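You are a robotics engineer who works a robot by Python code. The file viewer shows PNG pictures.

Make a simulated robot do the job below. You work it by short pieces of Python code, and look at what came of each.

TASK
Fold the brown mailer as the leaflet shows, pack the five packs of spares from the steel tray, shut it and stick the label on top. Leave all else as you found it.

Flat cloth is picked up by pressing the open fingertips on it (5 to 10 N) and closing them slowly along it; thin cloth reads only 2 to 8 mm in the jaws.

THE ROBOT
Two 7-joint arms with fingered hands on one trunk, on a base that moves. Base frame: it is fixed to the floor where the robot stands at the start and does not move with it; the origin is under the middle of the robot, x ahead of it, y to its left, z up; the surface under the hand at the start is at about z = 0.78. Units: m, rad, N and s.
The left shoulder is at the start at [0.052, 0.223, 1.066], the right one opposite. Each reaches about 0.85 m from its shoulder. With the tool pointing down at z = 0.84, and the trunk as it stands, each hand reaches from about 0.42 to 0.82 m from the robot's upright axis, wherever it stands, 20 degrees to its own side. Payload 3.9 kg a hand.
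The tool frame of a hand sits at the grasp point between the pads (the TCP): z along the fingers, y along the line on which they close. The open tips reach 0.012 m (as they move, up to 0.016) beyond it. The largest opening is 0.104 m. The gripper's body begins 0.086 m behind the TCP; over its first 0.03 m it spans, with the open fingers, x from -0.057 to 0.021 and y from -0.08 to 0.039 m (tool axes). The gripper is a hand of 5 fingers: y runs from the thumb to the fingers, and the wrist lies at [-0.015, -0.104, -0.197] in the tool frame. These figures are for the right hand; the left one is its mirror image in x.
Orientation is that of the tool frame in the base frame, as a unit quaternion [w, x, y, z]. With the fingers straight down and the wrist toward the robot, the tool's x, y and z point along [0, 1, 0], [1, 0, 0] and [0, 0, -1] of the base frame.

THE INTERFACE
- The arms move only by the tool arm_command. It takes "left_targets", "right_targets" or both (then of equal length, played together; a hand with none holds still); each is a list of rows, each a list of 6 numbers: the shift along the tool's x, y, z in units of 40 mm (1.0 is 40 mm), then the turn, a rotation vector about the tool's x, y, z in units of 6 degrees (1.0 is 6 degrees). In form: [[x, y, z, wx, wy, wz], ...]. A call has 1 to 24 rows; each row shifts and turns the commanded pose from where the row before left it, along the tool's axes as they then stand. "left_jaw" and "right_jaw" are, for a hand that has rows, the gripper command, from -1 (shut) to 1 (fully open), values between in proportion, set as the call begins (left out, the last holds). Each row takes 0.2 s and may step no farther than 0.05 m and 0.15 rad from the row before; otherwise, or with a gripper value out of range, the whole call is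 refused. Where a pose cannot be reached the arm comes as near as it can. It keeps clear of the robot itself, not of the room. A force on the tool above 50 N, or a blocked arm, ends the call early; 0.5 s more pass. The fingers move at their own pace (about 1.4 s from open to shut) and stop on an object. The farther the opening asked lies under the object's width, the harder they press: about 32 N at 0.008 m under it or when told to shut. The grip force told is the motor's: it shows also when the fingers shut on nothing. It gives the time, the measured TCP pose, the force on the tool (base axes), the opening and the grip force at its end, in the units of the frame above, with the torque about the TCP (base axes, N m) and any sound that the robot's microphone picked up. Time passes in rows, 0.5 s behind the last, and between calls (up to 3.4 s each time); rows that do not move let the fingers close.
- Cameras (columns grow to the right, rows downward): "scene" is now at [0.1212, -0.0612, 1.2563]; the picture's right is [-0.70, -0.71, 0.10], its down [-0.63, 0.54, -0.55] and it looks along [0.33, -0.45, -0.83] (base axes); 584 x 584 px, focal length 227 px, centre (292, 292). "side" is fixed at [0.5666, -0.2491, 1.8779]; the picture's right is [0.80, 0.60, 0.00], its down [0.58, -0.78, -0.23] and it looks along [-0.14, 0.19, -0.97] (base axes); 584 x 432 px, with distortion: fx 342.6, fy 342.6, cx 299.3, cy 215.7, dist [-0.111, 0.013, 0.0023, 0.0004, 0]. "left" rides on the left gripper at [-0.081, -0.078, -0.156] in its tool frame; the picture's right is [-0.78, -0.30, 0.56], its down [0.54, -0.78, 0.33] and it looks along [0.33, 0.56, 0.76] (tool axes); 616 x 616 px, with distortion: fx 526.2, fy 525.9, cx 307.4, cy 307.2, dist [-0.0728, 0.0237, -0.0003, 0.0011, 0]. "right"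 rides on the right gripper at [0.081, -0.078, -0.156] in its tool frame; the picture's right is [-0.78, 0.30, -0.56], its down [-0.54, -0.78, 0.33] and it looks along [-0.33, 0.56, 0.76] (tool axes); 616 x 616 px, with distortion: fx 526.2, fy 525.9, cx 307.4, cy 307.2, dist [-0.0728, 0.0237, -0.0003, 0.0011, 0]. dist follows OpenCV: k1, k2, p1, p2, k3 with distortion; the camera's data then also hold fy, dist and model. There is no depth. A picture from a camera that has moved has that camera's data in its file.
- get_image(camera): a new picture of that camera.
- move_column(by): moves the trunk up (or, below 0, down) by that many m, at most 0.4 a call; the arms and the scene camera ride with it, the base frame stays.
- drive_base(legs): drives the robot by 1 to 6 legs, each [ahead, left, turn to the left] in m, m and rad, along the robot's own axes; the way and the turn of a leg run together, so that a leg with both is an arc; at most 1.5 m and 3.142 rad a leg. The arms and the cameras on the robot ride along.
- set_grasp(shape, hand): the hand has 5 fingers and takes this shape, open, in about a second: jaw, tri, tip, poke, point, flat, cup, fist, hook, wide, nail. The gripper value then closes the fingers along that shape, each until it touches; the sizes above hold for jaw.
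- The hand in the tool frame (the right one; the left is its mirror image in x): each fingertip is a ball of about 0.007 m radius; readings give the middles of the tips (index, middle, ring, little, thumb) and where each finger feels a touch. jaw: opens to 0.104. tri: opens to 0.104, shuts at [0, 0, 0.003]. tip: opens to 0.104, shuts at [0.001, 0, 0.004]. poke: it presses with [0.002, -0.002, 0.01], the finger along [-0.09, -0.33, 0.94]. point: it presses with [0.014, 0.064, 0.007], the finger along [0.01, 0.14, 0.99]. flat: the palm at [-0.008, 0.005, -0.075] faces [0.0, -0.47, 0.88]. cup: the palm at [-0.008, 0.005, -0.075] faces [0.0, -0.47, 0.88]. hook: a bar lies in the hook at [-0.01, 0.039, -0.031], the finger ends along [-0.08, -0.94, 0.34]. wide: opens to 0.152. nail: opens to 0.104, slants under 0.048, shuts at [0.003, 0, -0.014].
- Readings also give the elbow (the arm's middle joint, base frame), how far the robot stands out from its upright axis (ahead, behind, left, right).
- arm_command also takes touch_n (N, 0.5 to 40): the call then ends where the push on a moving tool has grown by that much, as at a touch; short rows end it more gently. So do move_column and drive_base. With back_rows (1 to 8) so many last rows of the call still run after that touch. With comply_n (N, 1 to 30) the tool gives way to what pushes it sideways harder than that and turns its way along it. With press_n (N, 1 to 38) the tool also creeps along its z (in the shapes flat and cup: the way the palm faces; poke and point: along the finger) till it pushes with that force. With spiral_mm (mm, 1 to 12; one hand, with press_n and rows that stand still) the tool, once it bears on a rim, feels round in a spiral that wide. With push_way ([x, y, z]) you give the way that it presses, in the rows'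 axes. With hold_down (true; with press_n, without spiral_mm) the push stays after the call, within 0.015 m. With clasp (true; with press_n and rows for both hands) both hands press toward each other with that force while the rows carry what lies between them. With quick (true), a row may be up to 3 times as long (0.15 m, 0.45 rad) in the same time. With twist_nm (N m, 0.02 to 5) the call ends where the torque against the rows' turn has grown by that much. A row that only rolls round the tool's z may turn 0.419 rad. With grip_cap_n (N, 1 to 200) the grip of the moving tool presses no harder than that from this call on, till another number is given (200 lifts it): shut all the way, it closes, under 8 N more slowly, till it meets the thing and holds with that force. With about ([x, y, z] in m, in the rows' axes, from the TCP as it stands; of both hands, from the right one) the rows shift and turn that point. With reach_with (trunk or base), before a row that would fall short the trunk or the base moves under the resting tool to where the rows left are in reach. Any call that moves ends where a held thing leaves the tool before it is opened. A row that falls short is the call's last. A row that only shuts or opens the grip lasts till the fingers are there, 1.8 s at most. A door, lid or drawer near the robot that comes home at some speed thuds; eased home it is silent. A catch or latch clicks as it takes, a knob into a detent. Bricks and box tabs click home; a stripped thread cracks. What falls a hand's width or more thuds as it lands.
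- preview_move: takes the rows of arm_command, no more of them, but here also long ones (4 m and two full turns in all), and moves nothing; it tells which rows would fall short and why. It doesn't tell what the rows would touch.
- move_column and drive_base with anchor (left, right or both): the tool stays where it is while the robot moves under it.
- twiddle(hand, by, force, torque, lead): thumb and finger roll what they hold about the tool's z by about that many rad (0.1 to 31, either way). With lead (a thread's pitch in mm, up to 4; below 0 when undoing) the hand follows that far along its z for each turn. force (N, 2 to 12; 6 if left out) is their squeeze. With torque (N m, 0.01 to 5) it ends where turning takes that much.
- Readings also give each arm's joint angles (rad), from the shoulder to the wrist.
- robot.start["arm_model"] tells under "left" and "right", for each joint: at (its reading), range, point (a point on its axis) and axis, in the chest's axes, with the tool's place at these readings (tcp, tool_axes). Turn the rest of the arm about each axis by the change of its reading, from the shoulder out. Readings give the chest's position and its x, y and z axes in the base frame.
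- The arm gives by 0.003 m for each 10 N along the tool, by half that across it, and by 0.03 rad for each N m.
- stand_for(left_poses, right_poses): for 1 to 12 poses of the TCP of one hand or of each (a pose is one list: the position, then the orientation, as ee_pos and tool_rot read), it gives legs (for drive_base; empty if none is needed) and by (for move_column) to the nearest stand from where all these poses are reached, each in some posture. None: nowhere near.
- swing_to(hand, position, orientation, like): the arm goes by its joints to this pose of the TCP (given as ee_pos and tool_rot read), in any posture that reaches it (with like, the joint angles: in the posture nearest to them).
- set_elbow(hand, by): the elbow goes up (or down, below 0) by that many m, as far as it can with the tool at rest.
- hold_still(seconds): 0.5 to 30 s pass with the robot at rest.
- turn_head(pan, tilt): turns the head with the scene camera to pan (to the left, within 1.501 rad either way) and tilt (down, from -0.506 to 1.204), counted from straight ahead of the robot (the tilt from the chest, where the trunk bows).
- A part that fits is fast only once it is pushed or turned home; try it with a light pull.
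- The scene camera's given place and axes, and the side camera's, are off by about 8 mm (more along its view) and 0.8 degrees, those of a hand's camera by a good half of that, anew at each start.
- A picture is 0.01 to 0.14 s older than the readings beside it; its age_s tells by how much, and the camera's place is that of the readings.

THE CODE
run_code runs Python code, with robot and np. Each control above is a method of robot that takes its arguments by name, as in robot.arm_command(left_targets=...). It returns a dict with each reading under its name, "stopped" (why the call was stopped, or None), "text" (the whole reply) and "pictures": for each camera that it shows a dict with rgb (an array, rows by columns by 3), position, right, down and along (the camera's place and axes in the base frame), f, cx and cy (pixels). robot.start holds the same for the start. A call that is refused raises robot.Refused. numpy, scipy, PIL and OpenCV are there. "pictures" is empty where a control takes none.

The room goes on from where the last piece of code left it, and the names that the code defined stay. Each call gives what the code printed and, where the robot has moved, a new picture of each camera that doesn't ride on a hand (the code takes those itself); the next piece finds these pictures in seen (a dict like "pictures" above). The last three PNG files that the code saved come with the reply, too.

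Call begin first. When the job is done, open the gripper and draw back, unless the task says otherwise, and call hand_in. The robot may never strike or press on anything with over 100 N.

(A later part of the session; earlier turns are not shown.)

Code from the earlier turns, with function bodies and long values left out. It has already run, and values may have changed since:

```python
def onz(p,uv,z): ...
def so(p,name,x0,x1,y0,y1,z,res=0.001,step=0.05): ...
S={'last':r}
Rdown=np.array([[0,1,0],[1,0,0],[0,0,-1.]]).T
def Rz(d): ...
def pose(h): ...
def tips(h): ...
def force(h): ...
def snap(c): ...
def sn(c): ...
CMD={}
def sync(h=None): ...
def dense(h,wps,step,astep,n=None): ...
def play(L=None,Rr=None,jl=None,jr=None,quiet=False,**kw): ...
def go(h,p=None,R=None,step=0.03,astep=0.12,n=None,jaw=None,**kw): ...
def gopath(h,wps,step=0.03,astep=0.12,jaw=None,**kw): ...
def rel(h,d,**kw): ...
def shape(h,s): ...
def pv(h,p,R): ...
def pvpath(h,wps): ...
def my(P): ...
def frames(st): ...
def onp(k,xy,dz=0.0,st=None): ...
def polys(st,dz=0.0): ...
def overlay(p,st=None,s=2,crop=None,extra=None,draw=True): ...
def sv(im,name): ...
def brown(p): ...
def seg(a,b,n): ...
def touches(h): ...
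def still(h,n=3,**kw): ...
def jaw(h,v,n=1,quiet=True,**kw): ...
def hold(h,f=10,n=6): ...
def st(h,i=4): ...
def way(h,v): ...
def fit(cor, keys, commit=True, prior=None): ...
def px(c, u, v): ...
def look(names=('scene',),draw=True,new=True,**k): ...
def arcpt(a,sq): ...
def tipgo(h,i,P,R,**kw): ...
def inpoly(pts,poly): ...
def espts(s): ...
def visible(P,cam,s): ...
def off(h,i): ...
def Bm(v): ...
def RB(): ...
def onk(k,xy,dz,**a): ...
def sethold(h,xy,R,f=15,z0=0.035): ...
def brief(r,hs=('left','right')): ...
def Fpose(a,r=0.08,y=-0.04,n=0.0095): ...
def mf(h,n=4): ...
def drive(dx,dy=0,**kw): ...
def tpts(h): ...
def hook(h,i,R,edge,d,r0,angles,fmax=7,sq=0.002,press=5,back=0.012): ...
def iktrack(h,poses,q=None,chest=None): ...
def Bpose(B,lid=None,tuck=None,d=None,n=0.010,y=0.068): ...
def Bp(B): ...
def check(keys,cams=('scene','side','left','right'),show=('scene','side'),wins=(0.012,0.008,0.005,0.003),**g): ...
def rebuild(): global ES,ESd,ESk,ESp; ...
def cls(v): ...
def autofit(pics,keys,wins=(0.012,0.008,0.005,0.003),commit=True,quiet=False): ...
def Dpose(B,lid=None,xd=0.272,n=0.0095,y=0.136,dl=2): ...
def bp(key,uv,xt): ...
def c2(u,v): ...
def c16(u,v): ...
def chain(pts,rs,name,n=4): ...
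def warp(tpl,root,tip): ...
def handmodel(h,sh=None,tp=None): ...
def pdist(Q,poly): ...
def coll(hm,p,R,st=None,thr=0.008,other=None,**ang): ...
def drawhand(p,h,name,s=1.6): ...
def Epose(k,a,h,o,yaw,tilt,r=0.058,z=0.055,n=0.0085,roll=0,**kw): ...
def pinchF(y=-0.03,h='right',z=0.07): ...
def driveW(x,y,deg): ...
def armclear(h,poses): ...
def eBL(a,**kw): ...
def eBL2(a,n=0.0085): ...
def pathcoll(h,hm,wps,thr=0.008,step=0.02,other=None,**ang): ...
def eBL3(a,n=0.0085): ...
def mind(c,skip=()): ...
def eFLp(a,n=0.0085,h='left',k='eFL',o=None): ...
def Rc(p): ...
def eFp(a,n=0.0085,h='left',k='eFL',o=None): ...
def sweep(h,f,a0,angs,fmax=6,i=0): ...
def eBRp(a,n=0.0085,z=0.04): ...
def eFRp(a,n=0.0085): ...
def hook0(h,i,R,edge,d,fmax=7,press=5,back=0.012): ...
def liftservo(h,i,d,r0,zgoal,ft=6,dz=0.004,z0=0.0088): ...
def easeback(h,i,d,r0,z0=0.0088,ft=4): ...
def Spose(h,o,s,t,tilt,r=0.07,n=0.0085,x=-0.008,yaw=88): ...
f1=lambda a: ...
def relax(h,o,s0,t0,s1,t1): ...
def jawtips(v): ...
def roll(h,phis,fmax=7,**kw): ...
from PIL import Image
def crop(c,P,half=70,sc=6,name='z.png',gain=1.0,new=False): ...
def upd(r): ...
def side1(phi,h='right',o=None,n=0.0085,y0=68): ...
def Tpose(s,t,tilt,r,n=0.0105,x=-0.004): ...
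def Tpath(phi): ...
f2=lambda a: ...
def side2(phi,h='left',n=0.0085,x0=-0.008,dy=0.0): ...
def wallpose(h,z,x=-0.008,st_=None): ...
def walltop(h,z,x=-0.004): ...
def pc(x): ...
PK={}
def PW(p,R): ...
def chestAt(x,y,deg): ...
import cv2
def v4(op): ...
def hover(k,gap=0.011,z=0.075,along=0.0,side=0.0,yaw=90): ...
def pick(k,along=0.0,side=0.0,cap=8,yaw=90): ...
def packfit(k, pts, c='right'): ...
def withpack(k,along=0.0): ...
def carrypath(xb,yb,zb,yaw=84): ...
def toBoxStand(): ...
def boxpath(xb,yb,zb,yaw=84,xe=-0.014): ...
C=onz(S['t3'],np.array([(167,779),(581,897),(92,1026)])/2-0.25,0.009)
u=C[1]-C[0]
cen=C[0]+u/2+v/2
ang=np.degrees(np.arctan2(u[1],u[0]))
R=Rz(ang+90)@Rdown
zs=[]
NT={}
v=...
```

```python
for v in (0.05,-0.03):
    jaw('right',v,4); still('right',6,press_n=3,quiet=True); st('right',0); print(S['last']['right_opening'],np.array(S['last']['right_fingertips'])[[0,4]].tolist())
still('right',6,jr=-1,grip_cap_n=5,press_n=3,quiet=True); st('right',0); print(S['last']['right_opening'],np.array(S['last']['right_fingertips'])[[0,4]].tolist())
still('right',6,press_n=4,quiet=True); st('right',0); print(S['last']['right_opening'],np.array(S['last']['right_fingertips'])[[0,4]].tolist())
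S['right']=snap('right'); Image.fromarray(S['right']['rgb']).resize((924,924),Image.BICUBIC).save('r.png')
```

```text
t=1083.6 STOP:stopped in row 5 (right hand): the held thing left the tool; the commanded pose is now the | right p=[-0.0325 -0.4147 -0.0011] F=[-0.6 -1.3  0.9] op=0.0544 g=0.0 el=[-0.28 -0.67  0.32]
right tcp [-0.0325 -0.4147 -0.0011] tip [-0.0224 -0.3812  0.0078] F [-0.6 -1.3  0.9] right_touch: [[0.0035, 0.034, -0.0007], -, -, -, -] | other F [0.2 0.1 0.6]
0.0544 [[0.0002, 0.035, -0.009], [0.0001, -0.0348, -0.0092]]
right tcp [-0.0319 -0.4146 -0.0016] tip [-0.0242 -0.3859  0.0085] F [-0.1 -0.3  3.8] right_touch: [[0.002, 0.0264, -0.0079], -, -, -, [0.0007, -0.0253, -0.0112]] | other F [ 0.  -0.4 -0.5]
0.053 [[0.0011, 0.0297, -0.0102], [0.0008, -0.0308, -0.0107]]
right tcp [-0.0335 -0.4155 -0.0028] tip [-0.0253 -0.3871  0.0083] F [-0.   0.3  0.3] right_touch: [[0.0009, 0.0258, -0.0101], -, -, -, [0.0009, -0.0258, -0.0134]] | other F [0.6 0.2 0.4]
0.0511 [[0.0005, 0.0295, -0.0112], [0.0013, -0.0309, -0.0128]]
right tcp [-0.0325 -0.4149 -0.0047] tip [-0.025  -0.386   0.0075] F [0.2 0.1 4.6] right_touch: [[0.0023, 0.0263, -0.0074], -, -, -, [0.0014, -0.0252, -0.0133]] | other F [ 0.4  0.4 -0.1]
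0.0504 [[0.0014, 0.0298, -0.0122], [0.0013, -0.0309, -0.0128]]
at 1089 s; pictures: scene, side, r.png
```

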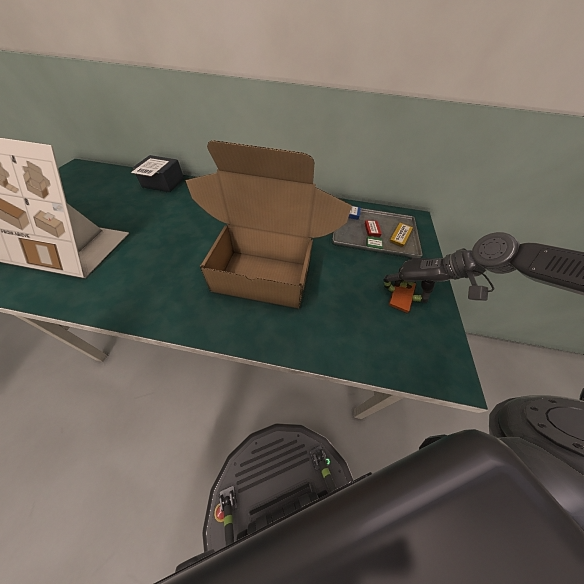

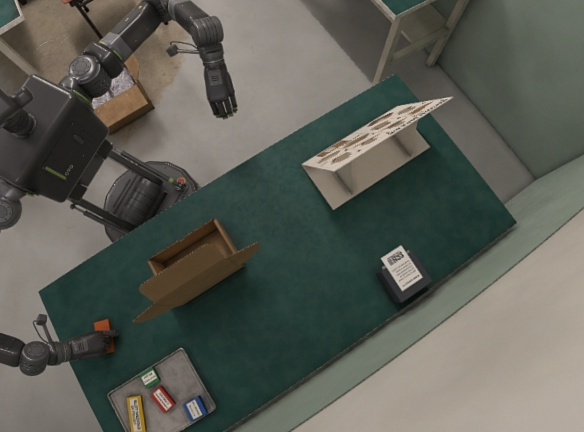

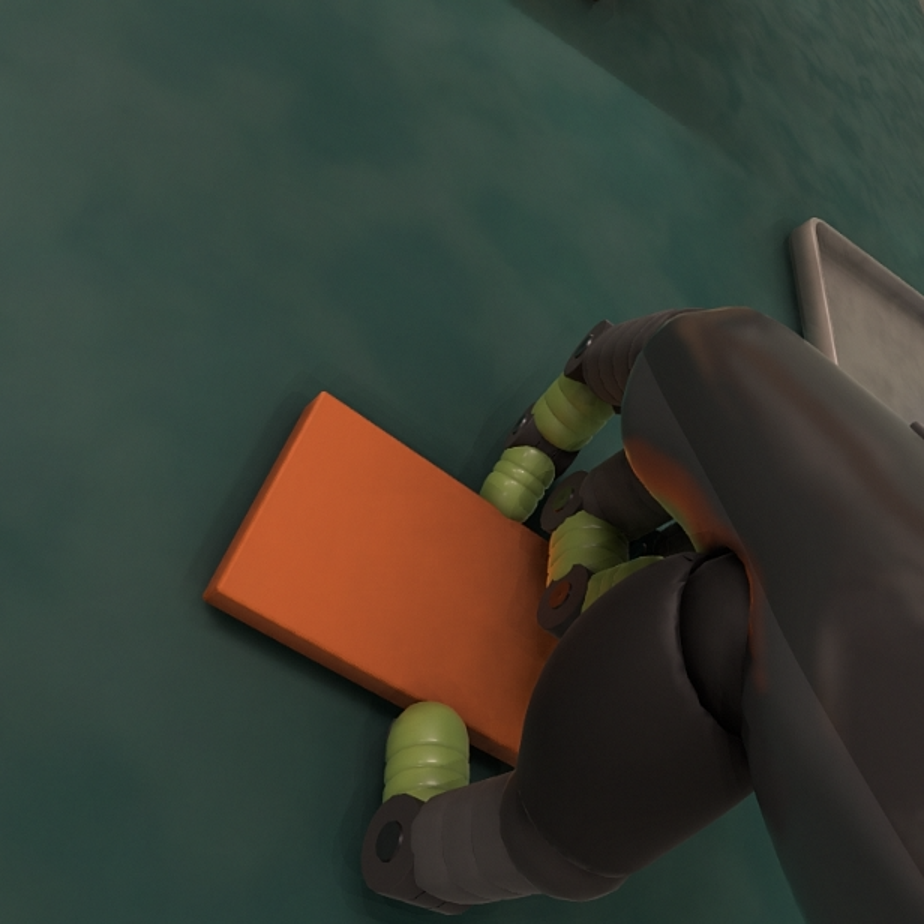

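```python
sync('right'); rel('right',(0,0,0.009),step=0.004,quiet=True)
for k in range(5):
    r=upd(robot.hold_still(seconds=2)); print(r['time'],r['right_opening'],r['right_finger_force'],r['right_mean force'],touches('right'),np.array(r['right_fingertips'])[[0,4]].tolist())
    if k==0: S['right']=snap('right'); Image.fromarray(S['right']['rgb']).resize((924,924),Image.BICUBIC).save('r0.png')
    if r['right_opening']<0.04: break
S['right']=snap('right'); Image.fromarray(S['right']['rgb']).resize((924,924),Image.BICUBIC).save('r.png')
```

```text
1092.3 0.0507 4.8 [0.09, 0.04, -0.15] right_touch: [[0.0007, 0.0254, -0.0124], -, -, -, [0.001, -0.0248, -0.0129]] [[0.0012, 0.0302, -0.0114], [0.0013, -0.0309, -0.0128]]
1094.3 0.0506 4.9 [0.04, -0.03, -0.51] right_touch: [[0.0009, 0.0247, -0.0121], -, -, -, [0.0006, -0.025, -0.0124]] [[0.0012, 0.0297, -0.0123], [-0.0001, -0.0306, -0.0131]]
1096.3 0.0503 5.3 [-0.09, 0.0, -0.31] right_touch: [[0.001, 0.0245, -0.0121], -, -, -, [0.0005, -0.024, -0.0132]] [[0.0007, 0.031, -0.0118], [0.0017, -0.0311, -0.0128]]
1098.3 0.0503 5.2 [-0.01, -0.22, -0.22] right_touch: [[0.0007, 0.0244, -0.0118], -, -, -, [0.0005, -0.0236, -0.0128]] [[0.0007, 0.031, -0.0118], [0.0017, -0.0311, -0.0128]]
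1100.3 0.0503 5.3 [0.33, 0.06, -0.26] right_touch: [[0.0013, 0.025, -0.0123], -, -, -, [0.0016, -0.0244, -0.0131]] [[0.0007, 0.031, -0.0118], [0.0017, -0.0311, -0.0128]]
at 1100 s; pictures: scene, side, r0.png, r.png
```

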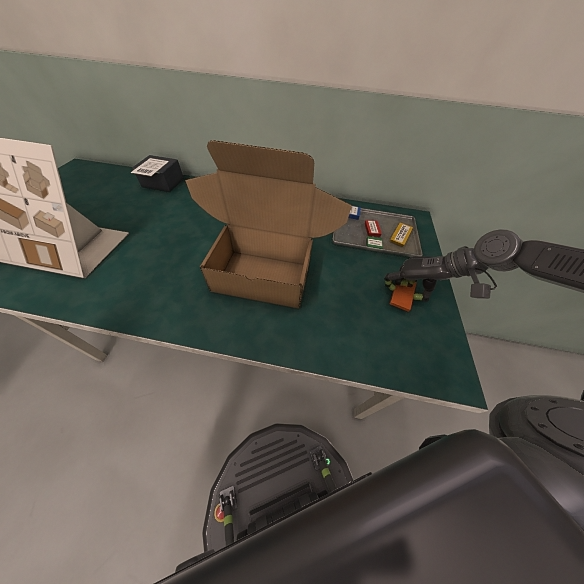

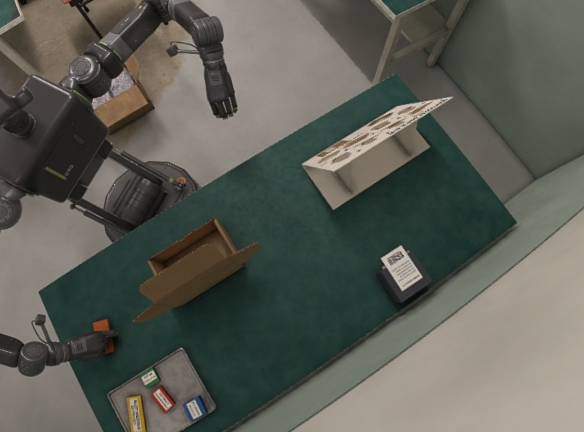

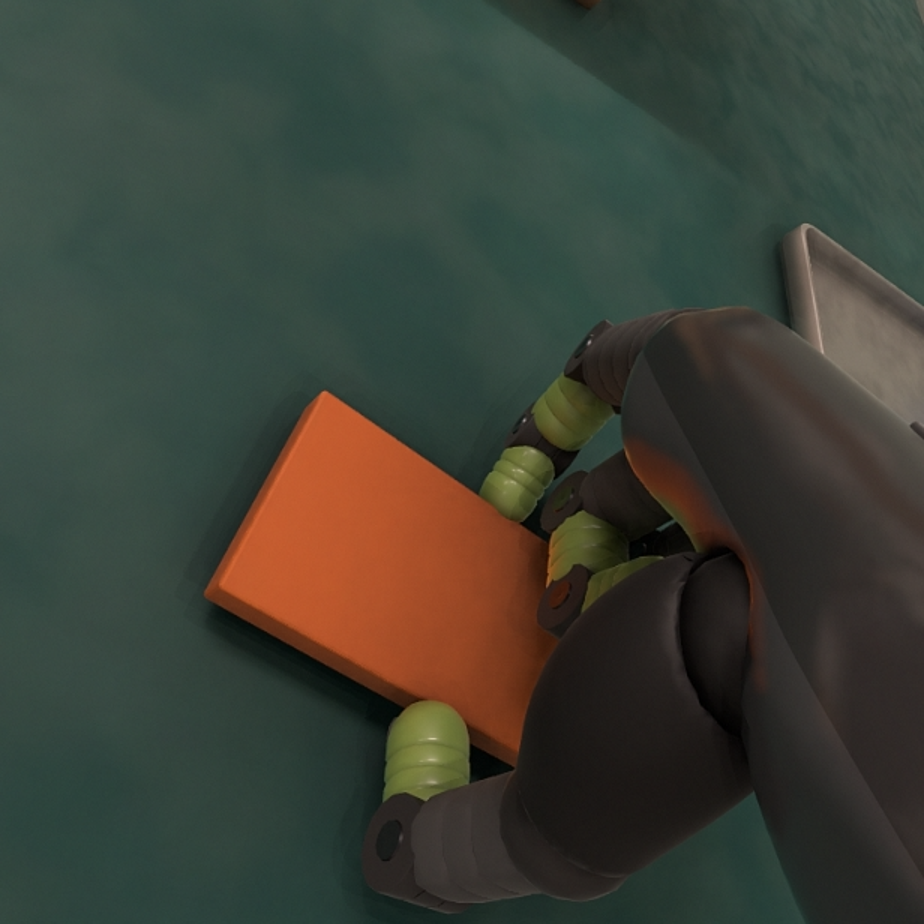

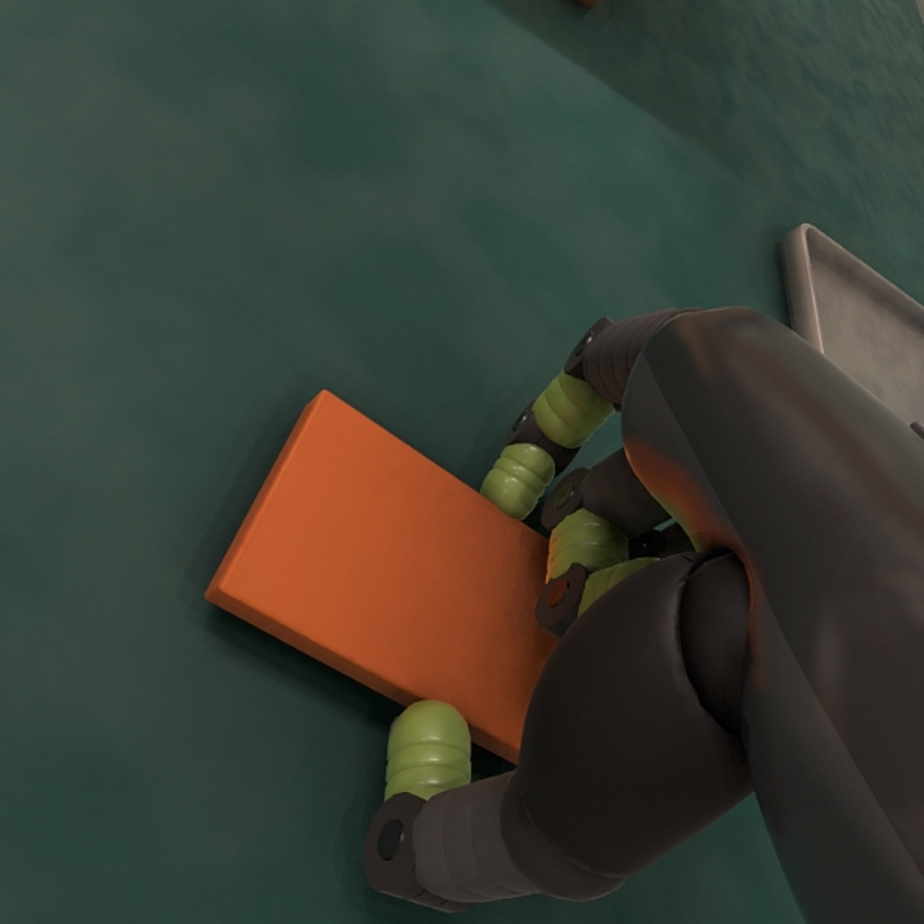

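```python
def jog(amp=0.015):
    sync('right'); p,R=CMD['right']; a=amp
    path=[(p+d,Rz(y)@R) for d,y in (((a,0,0),0),((-a,0,0),0),((0,0,0),0),((0,a,0),0),((0,-a,0),0),((0,0,0),0),((0,0,a),0),((0,0,0),4),((0,0,a),-4),((0,0,0),0),((0,0,0),0))]
    play(Rr=path,quiet=True); print('jog:',S['last']['right_opening'],S['last']['right_finger_force'],touches('right'),S['bad'])
    return not S['bad'] and S['last']['right_opening']>0.035
ok=jog()
S['right']=snap('right'); Image.fromarray(S['right']['rgb']).resize((924,924),Image.BICUBIC).save('r.png')
def withpack(k,along=0.0,zt=-0.014):
    N,C,Rr=handmodel('right'); x=PK[k]
    pts=[(-(a*x[3]/2-along),b*x[4]/2,z) for a in (-1,-0.5,0,0.5,1) for b in (-1,0,1) for z in (zt,zt+0.011)]
    return np.r_[N,['pack']*len(pts)],np.r_[C,np.array(pts)],np.r_[Rr,[0.001]*len(pts)]
hm=withpack('orange')
def boxpath(xb,yb,zb,yaw=84,xe=-0.014,zo=0.116):
    Ra=RB()@Rz(74)@Rdown; Rb=RB()@Rz(yaw)@Rdown
    return [(Bm((-0.03,-0.225,0.03)),Ra),(Bm((-0.028,-0.215,zo)),Ra),(Bm((xe,-0.042,zo)),Ra),(Bm((xe,-0.034,0.075)),Ra),(Bm((xb,min(yb,-0.015),zb+0.035)),Rb),(Bm((xb,yb,zb+0.018)),Rb)]
w=boxpath(0.0,0.034,-0.001)
c=pathcoll('right',hm,w,0.015); print(c); armclear('right',dense('right',w,0.08,0.5)); pvpath('right',w)
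print([c for c in coll(hm,Bm((0,0.034,-0.001)),w[-1][1],thr=0.015) if c[0] not in('base','table')])
```

```text
jog: 0.0503 4.8 right_touch: [[0.0019, 0.0249, -0.0121], -, -, -, [0.0006, -0.0242, -0.0122]] False
{('table', 'pack'): 6.8, ('F', 'pack'): 6.9, ('pR', 'thumb'): 14.6, ('iR', 'thumb'): 14.5, ('lid', 'wrist_tip'): 12.2, ('dR', 'wrist_tip'): 11.9, ('tuck', 'wrist_tip'): 11.1, ('eFL', 'index'): 12.5, ('eBL', 'index'): 11.9, ('iL', 'index'): 8.4}
err mm, margin, leaflet [(np.float64(0.2), 0.53, 0), (np.float64(0.1), 0.42, 0), (np.float64(0.0), 0.34, 0), (np.float64(0.2), 0.33, 0), (np.float64(0.2), 0.34, 0), (np.float64(0.2), 0.39, 0), (np.float64(0.2), 0.48, 0), (np.float64(0.2), 0.6, 0), (np.float64(0.0), 0.62, 0), (np.float64(0.0), 0.79, 0), (np.float64(0.2), 0.87, 0)]
every row is in reach
[('eFL', 'index', 12.2), ('eBL', 'index', 11.7), ('lid', 'wrist_tip', 14.3), ('iL', 'index', 8.3)]
at 1103 s; pictures: scene, side, r.png
```

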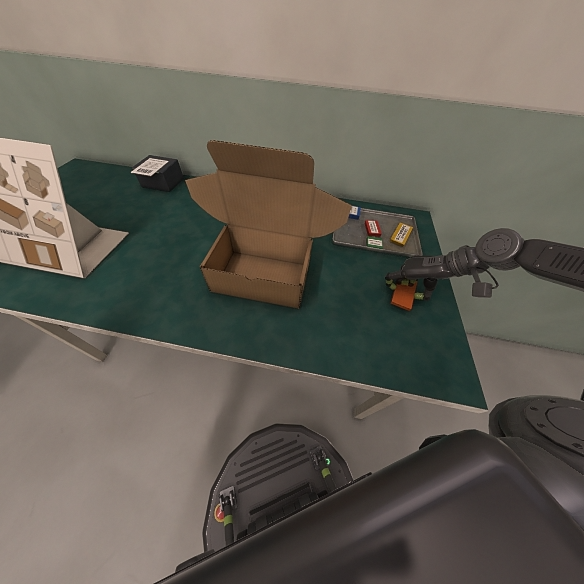

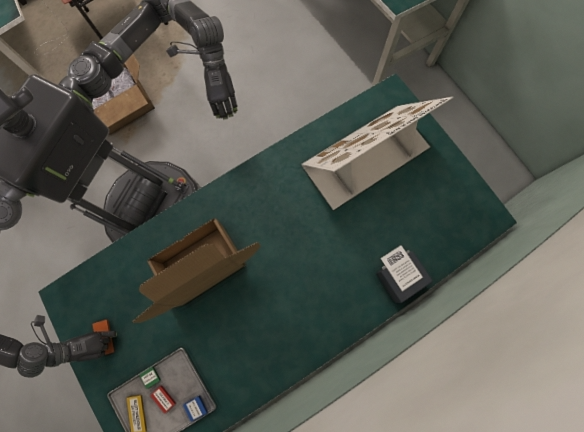

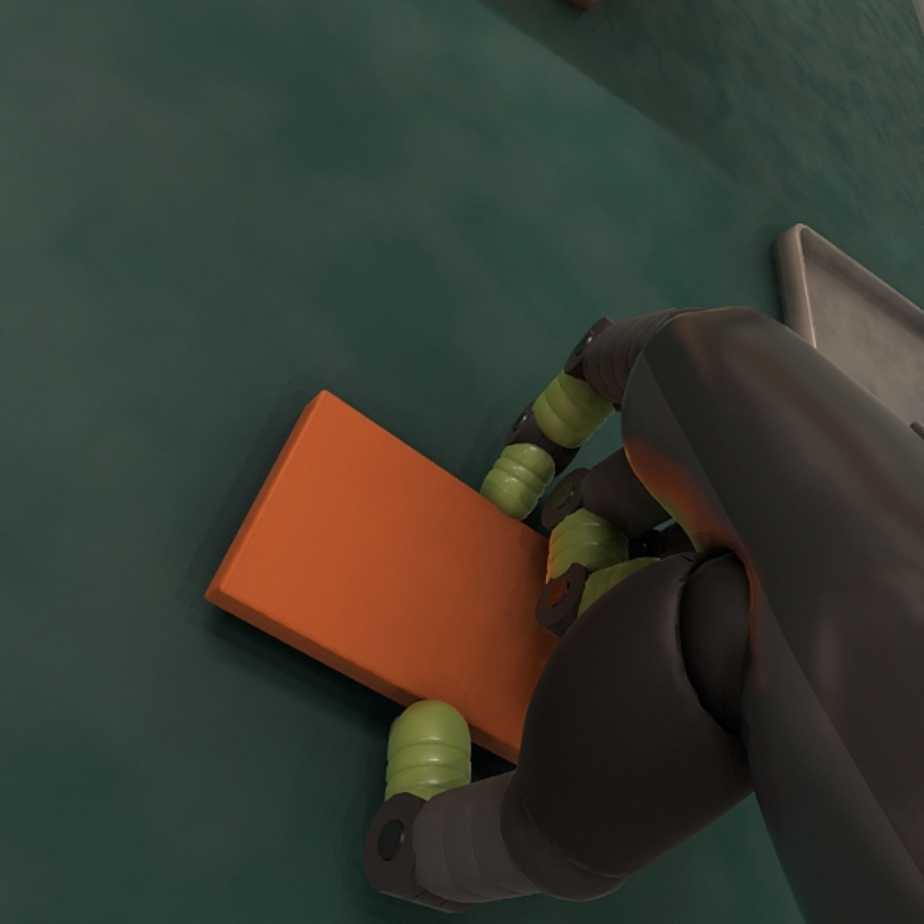

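```python
sync('right'); gopath('right',w[:2],step=0.015,astep=0.06); print(touches('right'))
if not S['bad']:
    sync('right'); gopath('right',w[2:],step=0.012,astep=0.06); print(touches('right'))
if not S['bad']:
    sync('right'); P=Bm((0.0,0.034,-0.008)); go('right',P,step=0.002,touch_n=2,quiet=True); st('right',0)
    S['right']=snap('right'); Image.fromarray(S['right']['rgb']).resize((924,924),Image.BICUBIC).save('r.png')
```

```text
t=1106.6 | right p=[-0.0871 -0.2436  0.1165] F=[-0.8 -0.1 -0.5] op=0.0497 g=5.2 el=[-0.21 -0.62  0.26]
right_touch: [[0.0009, 0.0254, -0.012], -, -, -, [0.0014, -0.0246, -0.0149]]
t=1113.7 | right p=[-0.0562  0.0072  0.0179] F=[-0.2 -0.7 -0.9] op=0.0504 g=5.3 el=[-0.12 -0.39  0.16]
right_touch: [[0.0009, 0.026, -0.0123], -, -, -, [0.0021, -0.023, -0.0131]]
t=1116.5 STOP:stopped in row 12 (right hand): the force on the tool changed by as much as was asked; the | right p=[-0.0553  0.006  -0.0011] F=[ 1.1 -1.   1.2] op=0.0503 g=5.4 el=[-0.12 -0.39  0.16]
right tcp [-0.0553  0.006  -0.0011] tip [-0.0531  0.036   0.011 ] F [ 1.1 -1.   1.2] right_touch: [[0.0005, 0.0252, -0.0104], -, -, -, [0.0011, -0.0247, -0.0128]] | other F [ 0.2  0.2 -0.2]
at 1117 s; pictures: scene, side, r.png
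```

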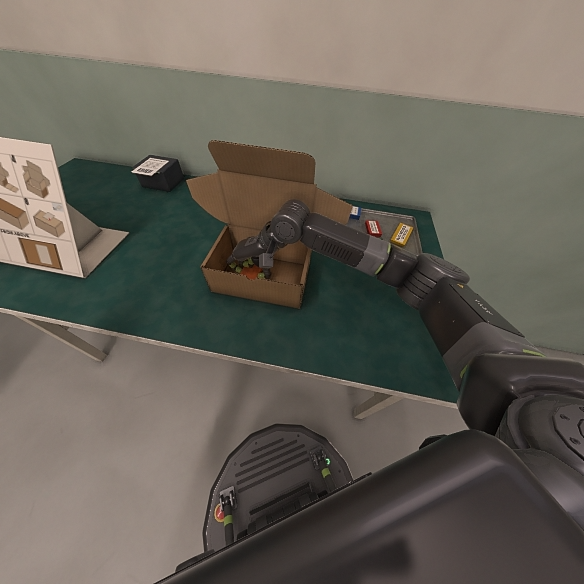

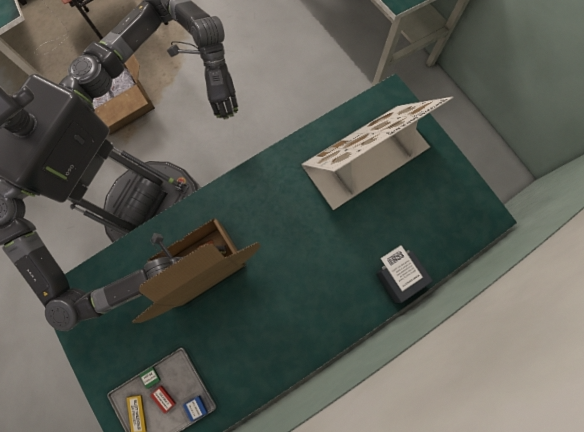

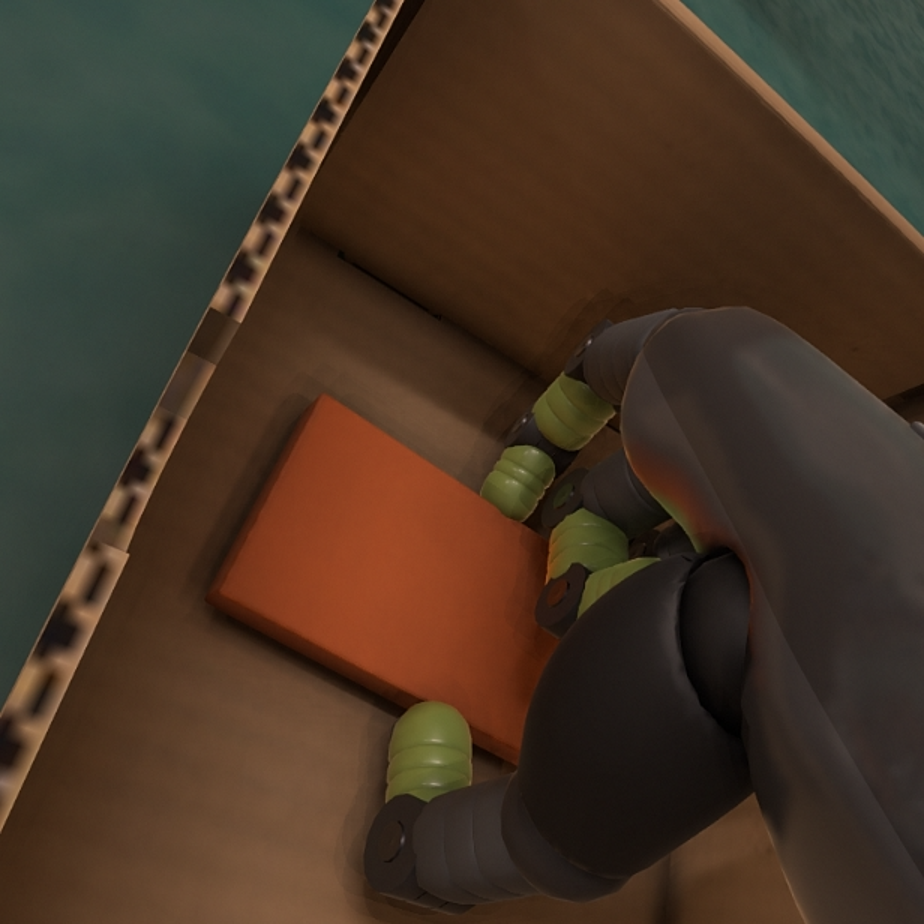

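```python
def release(v=0.07,up=0.003):
    sync('right'); p,R=CMD['right']
    play(Rr=[(p+[0,0,up*0.5],R),(p+[0,0,up],R)]+[(p+[0,0,up],R)]*3,jr=v,quiet=True); st('right',0); print(S['last']['right_opening'])
def outpath(xe=-0.014,zo=0.125):
    Ra=RB()@Rz(74)@Rdown; p,R=CMD['right']
    return [(p+[0,0,0.022],R),(Bm((xe,-0.028,max(p[2]+0.03,0.07))),Ra),(Bm((xe,-0.04,zo)),Ra),(Bm((-0.028,-0.22,zo)),Ra),((-0.05,-0.37,0.10),Rz(78)@Rdown)]
release()
wo=outpath(); print(pathcoll('right',handmodel('right'),wo,0.012))
gopath('right',wo[:3],step=0.015,quiet=True); sync('right')
S['right']=snap('right'); Image.fromarray(S['right']['rgb']).resize((924,924),Image.BICUBIC).save('r0.png')
gopath('right',wo[3:],quiet=True); sync()
driveW(-0.44,-0.21,30)
def nv(op): return float(np.interp(op,[0.0364,0.0444,0.0497,0.0545,0.0597,0.0686],[-0.3,-0.15,-0.05,0.05,0.15,0.3]))
def hoverN(k,gap=0.008,z=0.06,along=0.0,side=0.0,yaw=90):
    x=PK[k]; R=Rz(x[2]+yaw)@Rdown; w=x[4] if yaw==90 else x[3]
    p=np.array([x[0],x[1],0.0])+Rz(x[2])@[along,side,0]
    sync('right'); go('right',p+[0,0,z],R,jaw=nv(w+gap),quiet=True); still('right',3,quiet=True); sync('right')
    S['right']=snap('right'); x0,y0=p[0]-0.08,p[1]-0.08
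    so(S['right'],'h.png',x0,x0+0.16,y0,y0+0.16,x[5],res=0.0002,step=0.02)
    im=cv2.imread('h.png'); f=lambda P:(int((y0+0.16-P[1])/0.0002),int((x0+0.16-P[0])/0.0002))
    cv2.polylines(im,[np.array([f(c) for c in pc(x)])],True,(255,255,0),1)
    N,C,Rr=handmodel('right')
    for c,r_ in zip(C,Rr):
        if c[2]+r_>-0.018: cv2.circle(im,f(p+R@c),int(r_/0.0002),(0,255,255),1)
    cv2.imwrite('h.png',im); print(S['last']['right_opening'])
hoverN('yellow')
```

```text
right tcp [-0.0544  0.0054  0.0037] tip [-0.0521  0.0367  0.012 ] F [-0.5 -1.1  2.2] right_touch: [[0.0035, 0.031, -0.0004], -, -, -, -] | other F [ 0.1  0.7 -0.1]
0.0556
{('base', 'index_tip'): 11.2, ('base', 'thumb_tip'): 11.2, ('eFL', 'index'): 10.4, ('eBL', 'index'): 10.1, ('iL', 'index'): 6.4}
[-0.1759, -0.4047, 0.195] None
[-0.4402 -0.2134  0.    ] 30.172677005051053
t=1125.6 | left p=[-0.2498  0.2863  0.1892] F=[0.4 0.8 1.1] op=0.0354 g=0.0 el=[-0.62  0.31  0.29] | right p=[ 0.0925 -0.3702  0.0987] F=[ 0.3 -0.1  0.1] op=0.0550 g=0.1 el=[-0.14 -0.67  0.33]
0.053
at 1128 s; pictures: scene, side, r0.png, h.png
```

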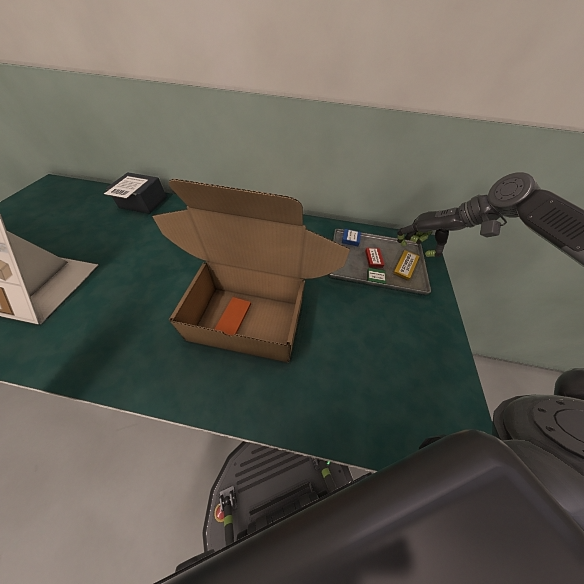

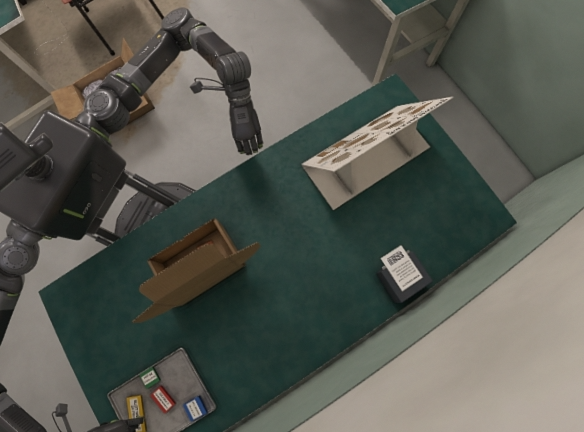

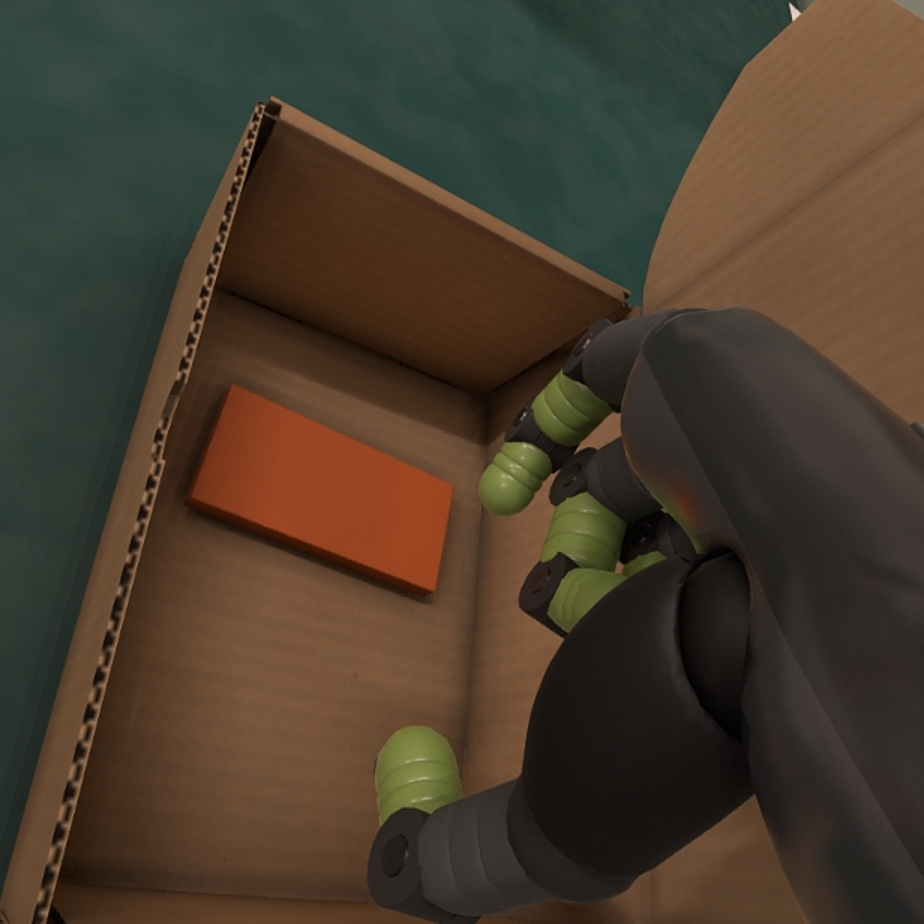

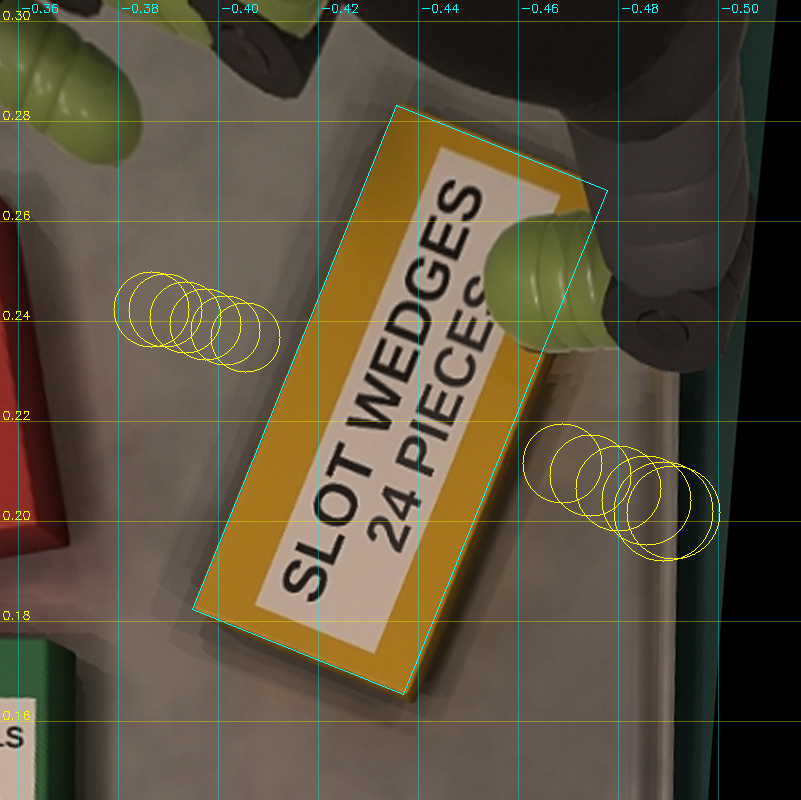

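```python
def nailinfo(): 
    t=tips('right'); print('  tcp z %.4f index z %.4f thumb z %.4f op %.4f g %.1f F'%(pose('right')[0][2],t[0][2],t[4][2],S['last']['right_opening'],S['last']['right_finger_force']),force('right').round(1),touches('right'))
x=PK['yellow']; R=Rz(x[2]+90)@Rdown; p=np.array([x[0],x[1],0])
go('right',p+[0,0,0.022],R,quiet=True); sync('right'); go('right',p+[0,0,0.02],R,quiet=True)
go('right',p+[0,0,-0.008],R,step=0.002,touch_n=2,quiet=True); nailinfo()
still('right',4,press_n=2,quiet=True); nailinfo()
S['right']=snap('right'); Image.fromarray(S['right']['rgb']).resize((924,924),Image.BICUBIC).save('r.png')
```

```text
t=1132.5 STOP:stopped in row 12 (right hand): the force on the tool changed by as much as was asked; the | right p=[ 0.2229 -0.4371  0.0027] F=[-0.7 -0.   1.7] op=0.0533 g=0.1 el=[-0.08 -0.64  0.26]
  tcp z 0.0027 index z 0.0124 thumb z 0.0125 op 0.0533 g 0.1 F [-0.7 -0.   1.7] right_touch: [[0.0026, 0.0311, -0.0021], -, -, -, -]
  tcp z 0.0024 index z 0.0125 thumb z 0.0122 op 0.0535 g 0.2 F [-0.5 -1.1  2.9] right_touch: [[0.0035, 0.0323, -0.0028], -, -, -, -]
at 1134 s; pictures: scene, side, r.png
```

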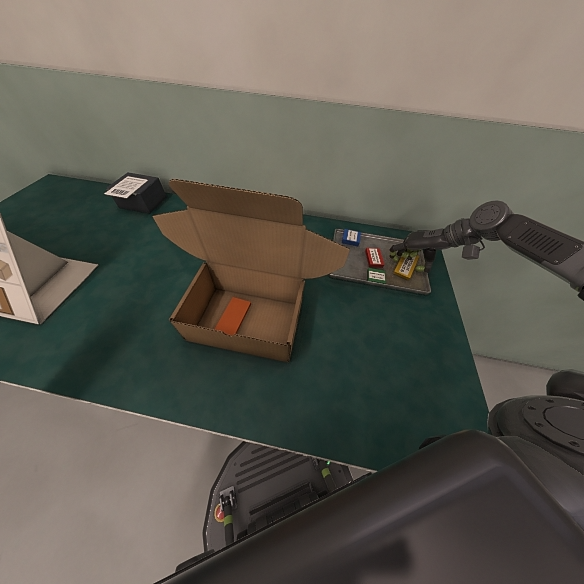

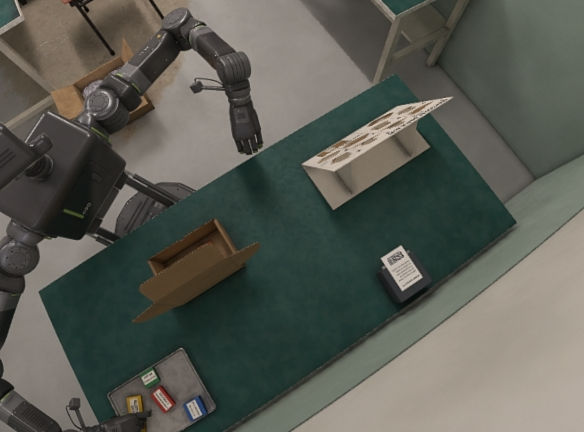

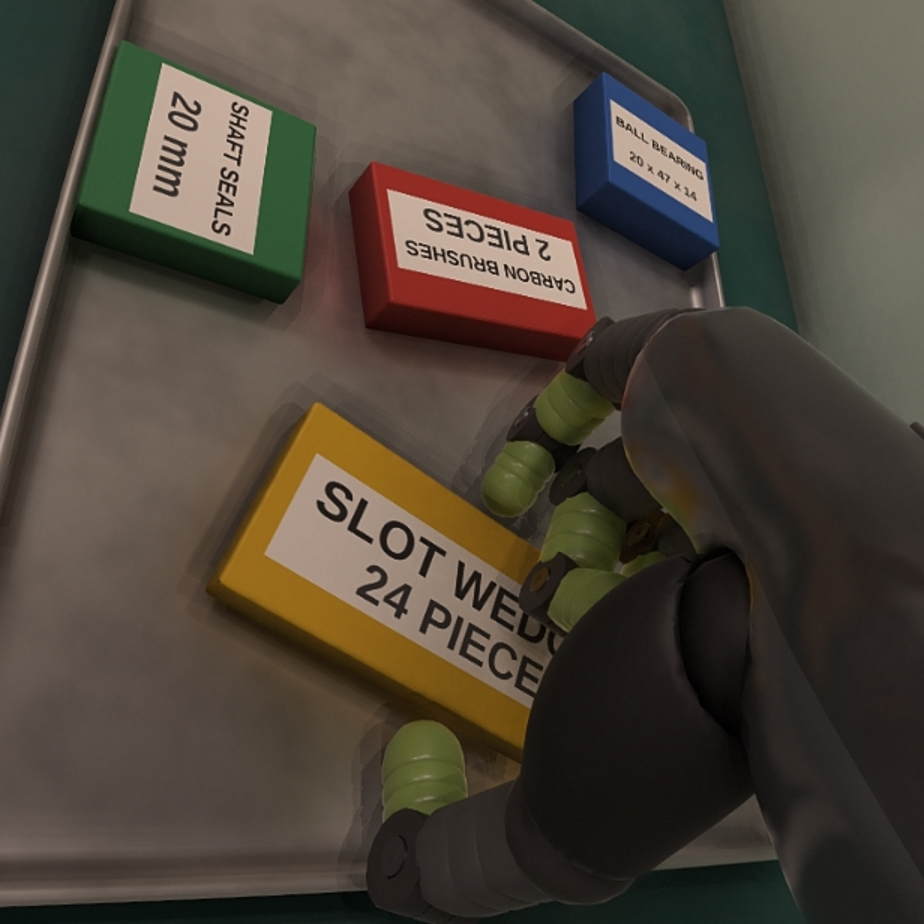

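```python
import inspect
nailinfo()
for v in (-0.05,-0.12):
    jaw('right',v,2); still('right',6,press_n=3,quiet=True); nailinfo()
still('right',5,jr=-1,grip_cap_n=5,press_n=3,quiet=True); nailinfo()
still('right',5,press_n=4,quiet=True); nailinfo()
S['right']=snap('right'); Image.fromarray(S['right']['rgb']).save('r.png')
```

```text
tcp z 0.0024 index z 0.0125 thumb z 0.0122 op 0.0535 g 0.2 F [-0.5 -1.1  2.9] right_touch: [[0.0035, 0.0323, -0.0028], -, -, -, -]
  tcp z -0.0004 index z 0.0100 thumb z 0.0117 op 0.0524 g 4.9 F [0.2 1.1 3.5] right_touch: [[0.0027, 0.0252, -0.006], -, -, -, [-0.0037, -0.0543, -0.0126]]
  tcp z -0.0004 index z 0.0100 thumb z 0.0117 op 0.0524 g 4.8 F [0.6 1.  3.4] right_touch: [[0.0029, 0.025, -0.0055], -, -, -, [-0.0036, -0.0544, -0.0134]]
  tcp z -0.0004 index z 0.0100 thumb z 0.0117 op 0.0524 g 4.6 F [0.1 0.1 3.3] right_touch: [[0.0032, 0.0245, -0.0061], -, -, -, [-0.0043, -0.0537, -0.0138]]
  tcp z -0.0004 index z 0.0100 thumb z 0.0117 op 0.0523 g 4.5 F [1.  0.2 4. ] right_touch: [[0.0029, 0.0244, -0.006], -, -, -, [-0.004, -0.0538, -0.0129]]
at 1141 s; pictures: scene, side, r.png
```

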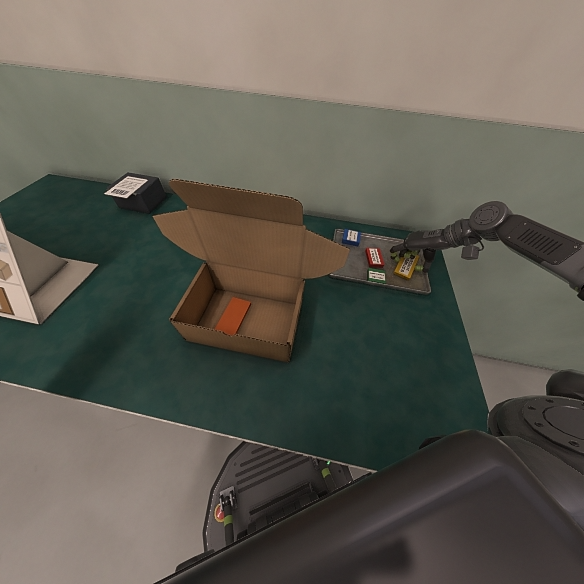

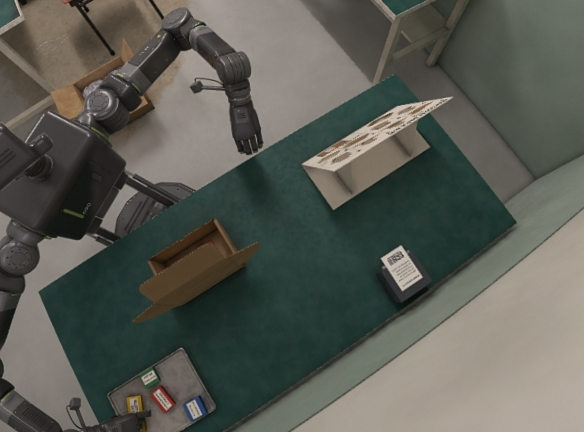

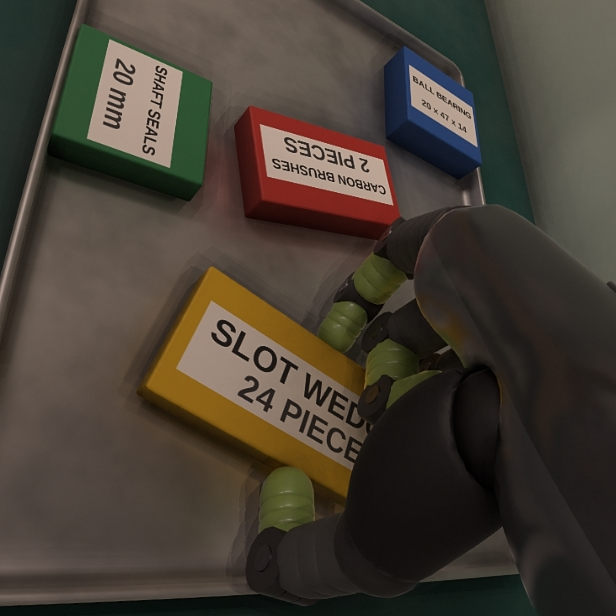

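```python
sync('right'); p,R=CMD['right']; print(p, tips('right')[[0,4]].round(4))
play(Rr=[(p+[0,0,0.002],R),(p+[0,0,0.003],R),(p+[0,0,0.003],R)],jr=0.05,quiet=True); nailinfo()
p,R=CMD['right']
go('right',p+R@np.array([0,0.014,0]),R,step=0.003,quiet=True); nailinfo(); print(tips('right')[[0,4]].round(4))
S['right']=snap('right'); Image.fromarray(S['right']['rgb']).save('r.png')
```

```text
[ 0.2232 -0.4372 -0.0004] [[ 0.2318 -0.4101  0.01  ]
 [ 0.2122 -0.4649  0.0117]]
  tcp z 0.0016 index z 0.0120 thumb z 0.0111 op 0.0539 g 0.1 F [-0.4 -0.4  3.3] right_touch: [[0.0041, 0.0262, -0.003], -, -, -, [-0.0033, -0.0256, -0.0026]]
  tcp z 0.0028 index z 0.0118 thumb z 0.0122 op 0.0536 g 0.2 F [ 0.8 -0.5  2.9] right_touch: [[0.0044, 0.028, -0.0008], -, -, -, -]
[[ 0.241  -0.3981  0.0118]
 [ 0.2182 -0.4546  0.0122]]
at 1143 s; pictures: scene, side, r.png
```

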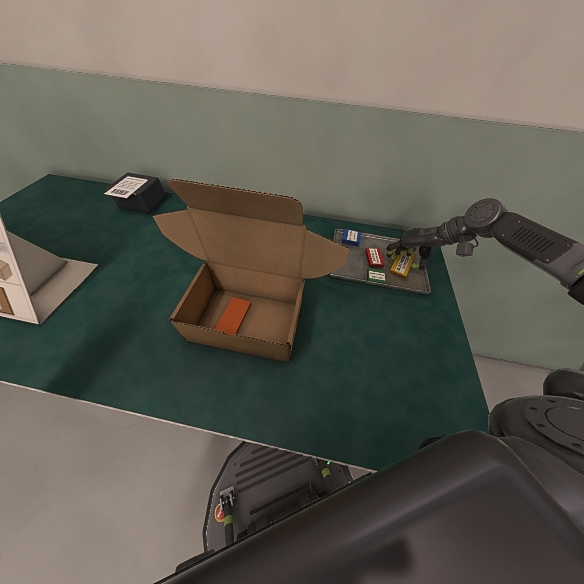

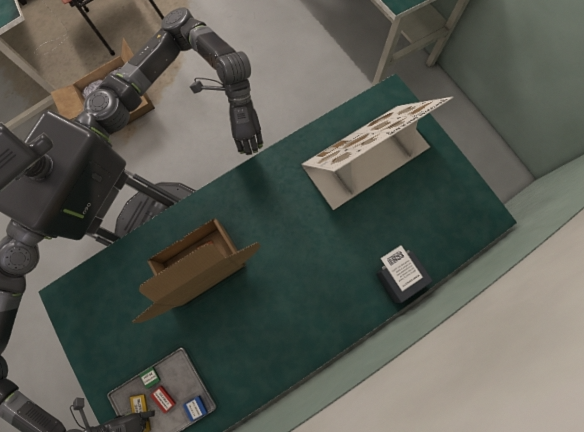

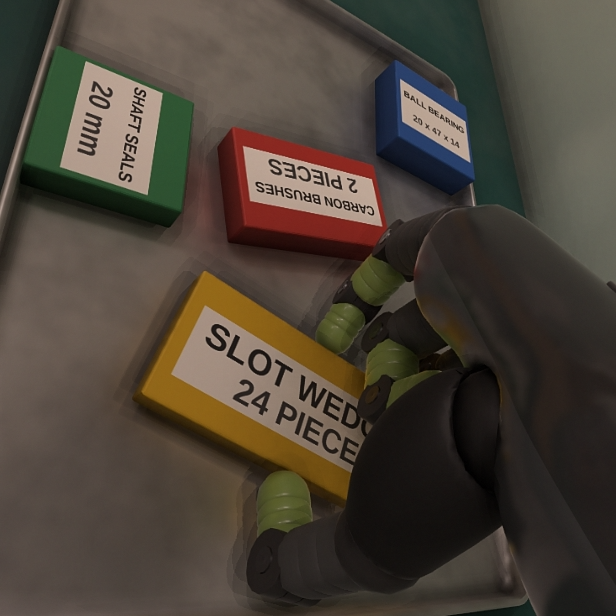

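```python
sync('right'); still('right',5,press_n=3,quiet=True); nailinfo()
for v in (-0.05,-0.12):
    jaw('right',v,2); still('right',6,press_n=3,quiet=True); nailinfo()
still('right',5,jr=-1,grip_cap_n=5,press_n=3,quiet=True); nailinfo()
still('right',5,press_n=4,quiet=True); nailinfo()
S['right']=snap('right'); Image.fromarray(S['right']['rgb']).save('r.png')
```

```text
tcp z 0.0037 index z 0.0127 thumb z 0.0131 op 0.0538 g 0.0 F [ 0.4 -0.9  3.1] right_touch: [[0.0037, 0.0285, -0.0008], -, -, -, -]
  tcp z 0.0005 index z 0.0113 thumb z 0.0123 op 0.0526 g 5.7 F [1.3 0.5 2.9] right_touch: [[0.0031, 0.026, -0.0043], -, -, -, [0.0, -0.0236, -0.0114]]
  tcp z 0.0003 index z 0.0111 thumb z 0.0121 op 0.0523 g 4.8 F [0.6 0.5 3.4] right_touch: [[0.0031, 0.0262, -0.0049], -, -, -, [0.0018, -0.0229, -0.0118]]
  tcp z 0.0005 index z 0.0113 thumb z 0.0123 op 0.0523 g 5.3 F [ 1.5 -0.3  3.4] right_touch: [[0.003, 0.0261, -0.0053], -, -, -, [0.0007, -0.0221, -0.0118]]
  tcp z -0.0004 index z 0.0104 thumb z 0.0114 op 0.0514 g 5.2 F [-0.   1.7  4.7] right_touch: [[0.0025, 0.0262, -0.0047], -, -, -, [0.0001, -0.0226, -0.0114]]
at 1151 s; pictures: scene, side, r.png
```

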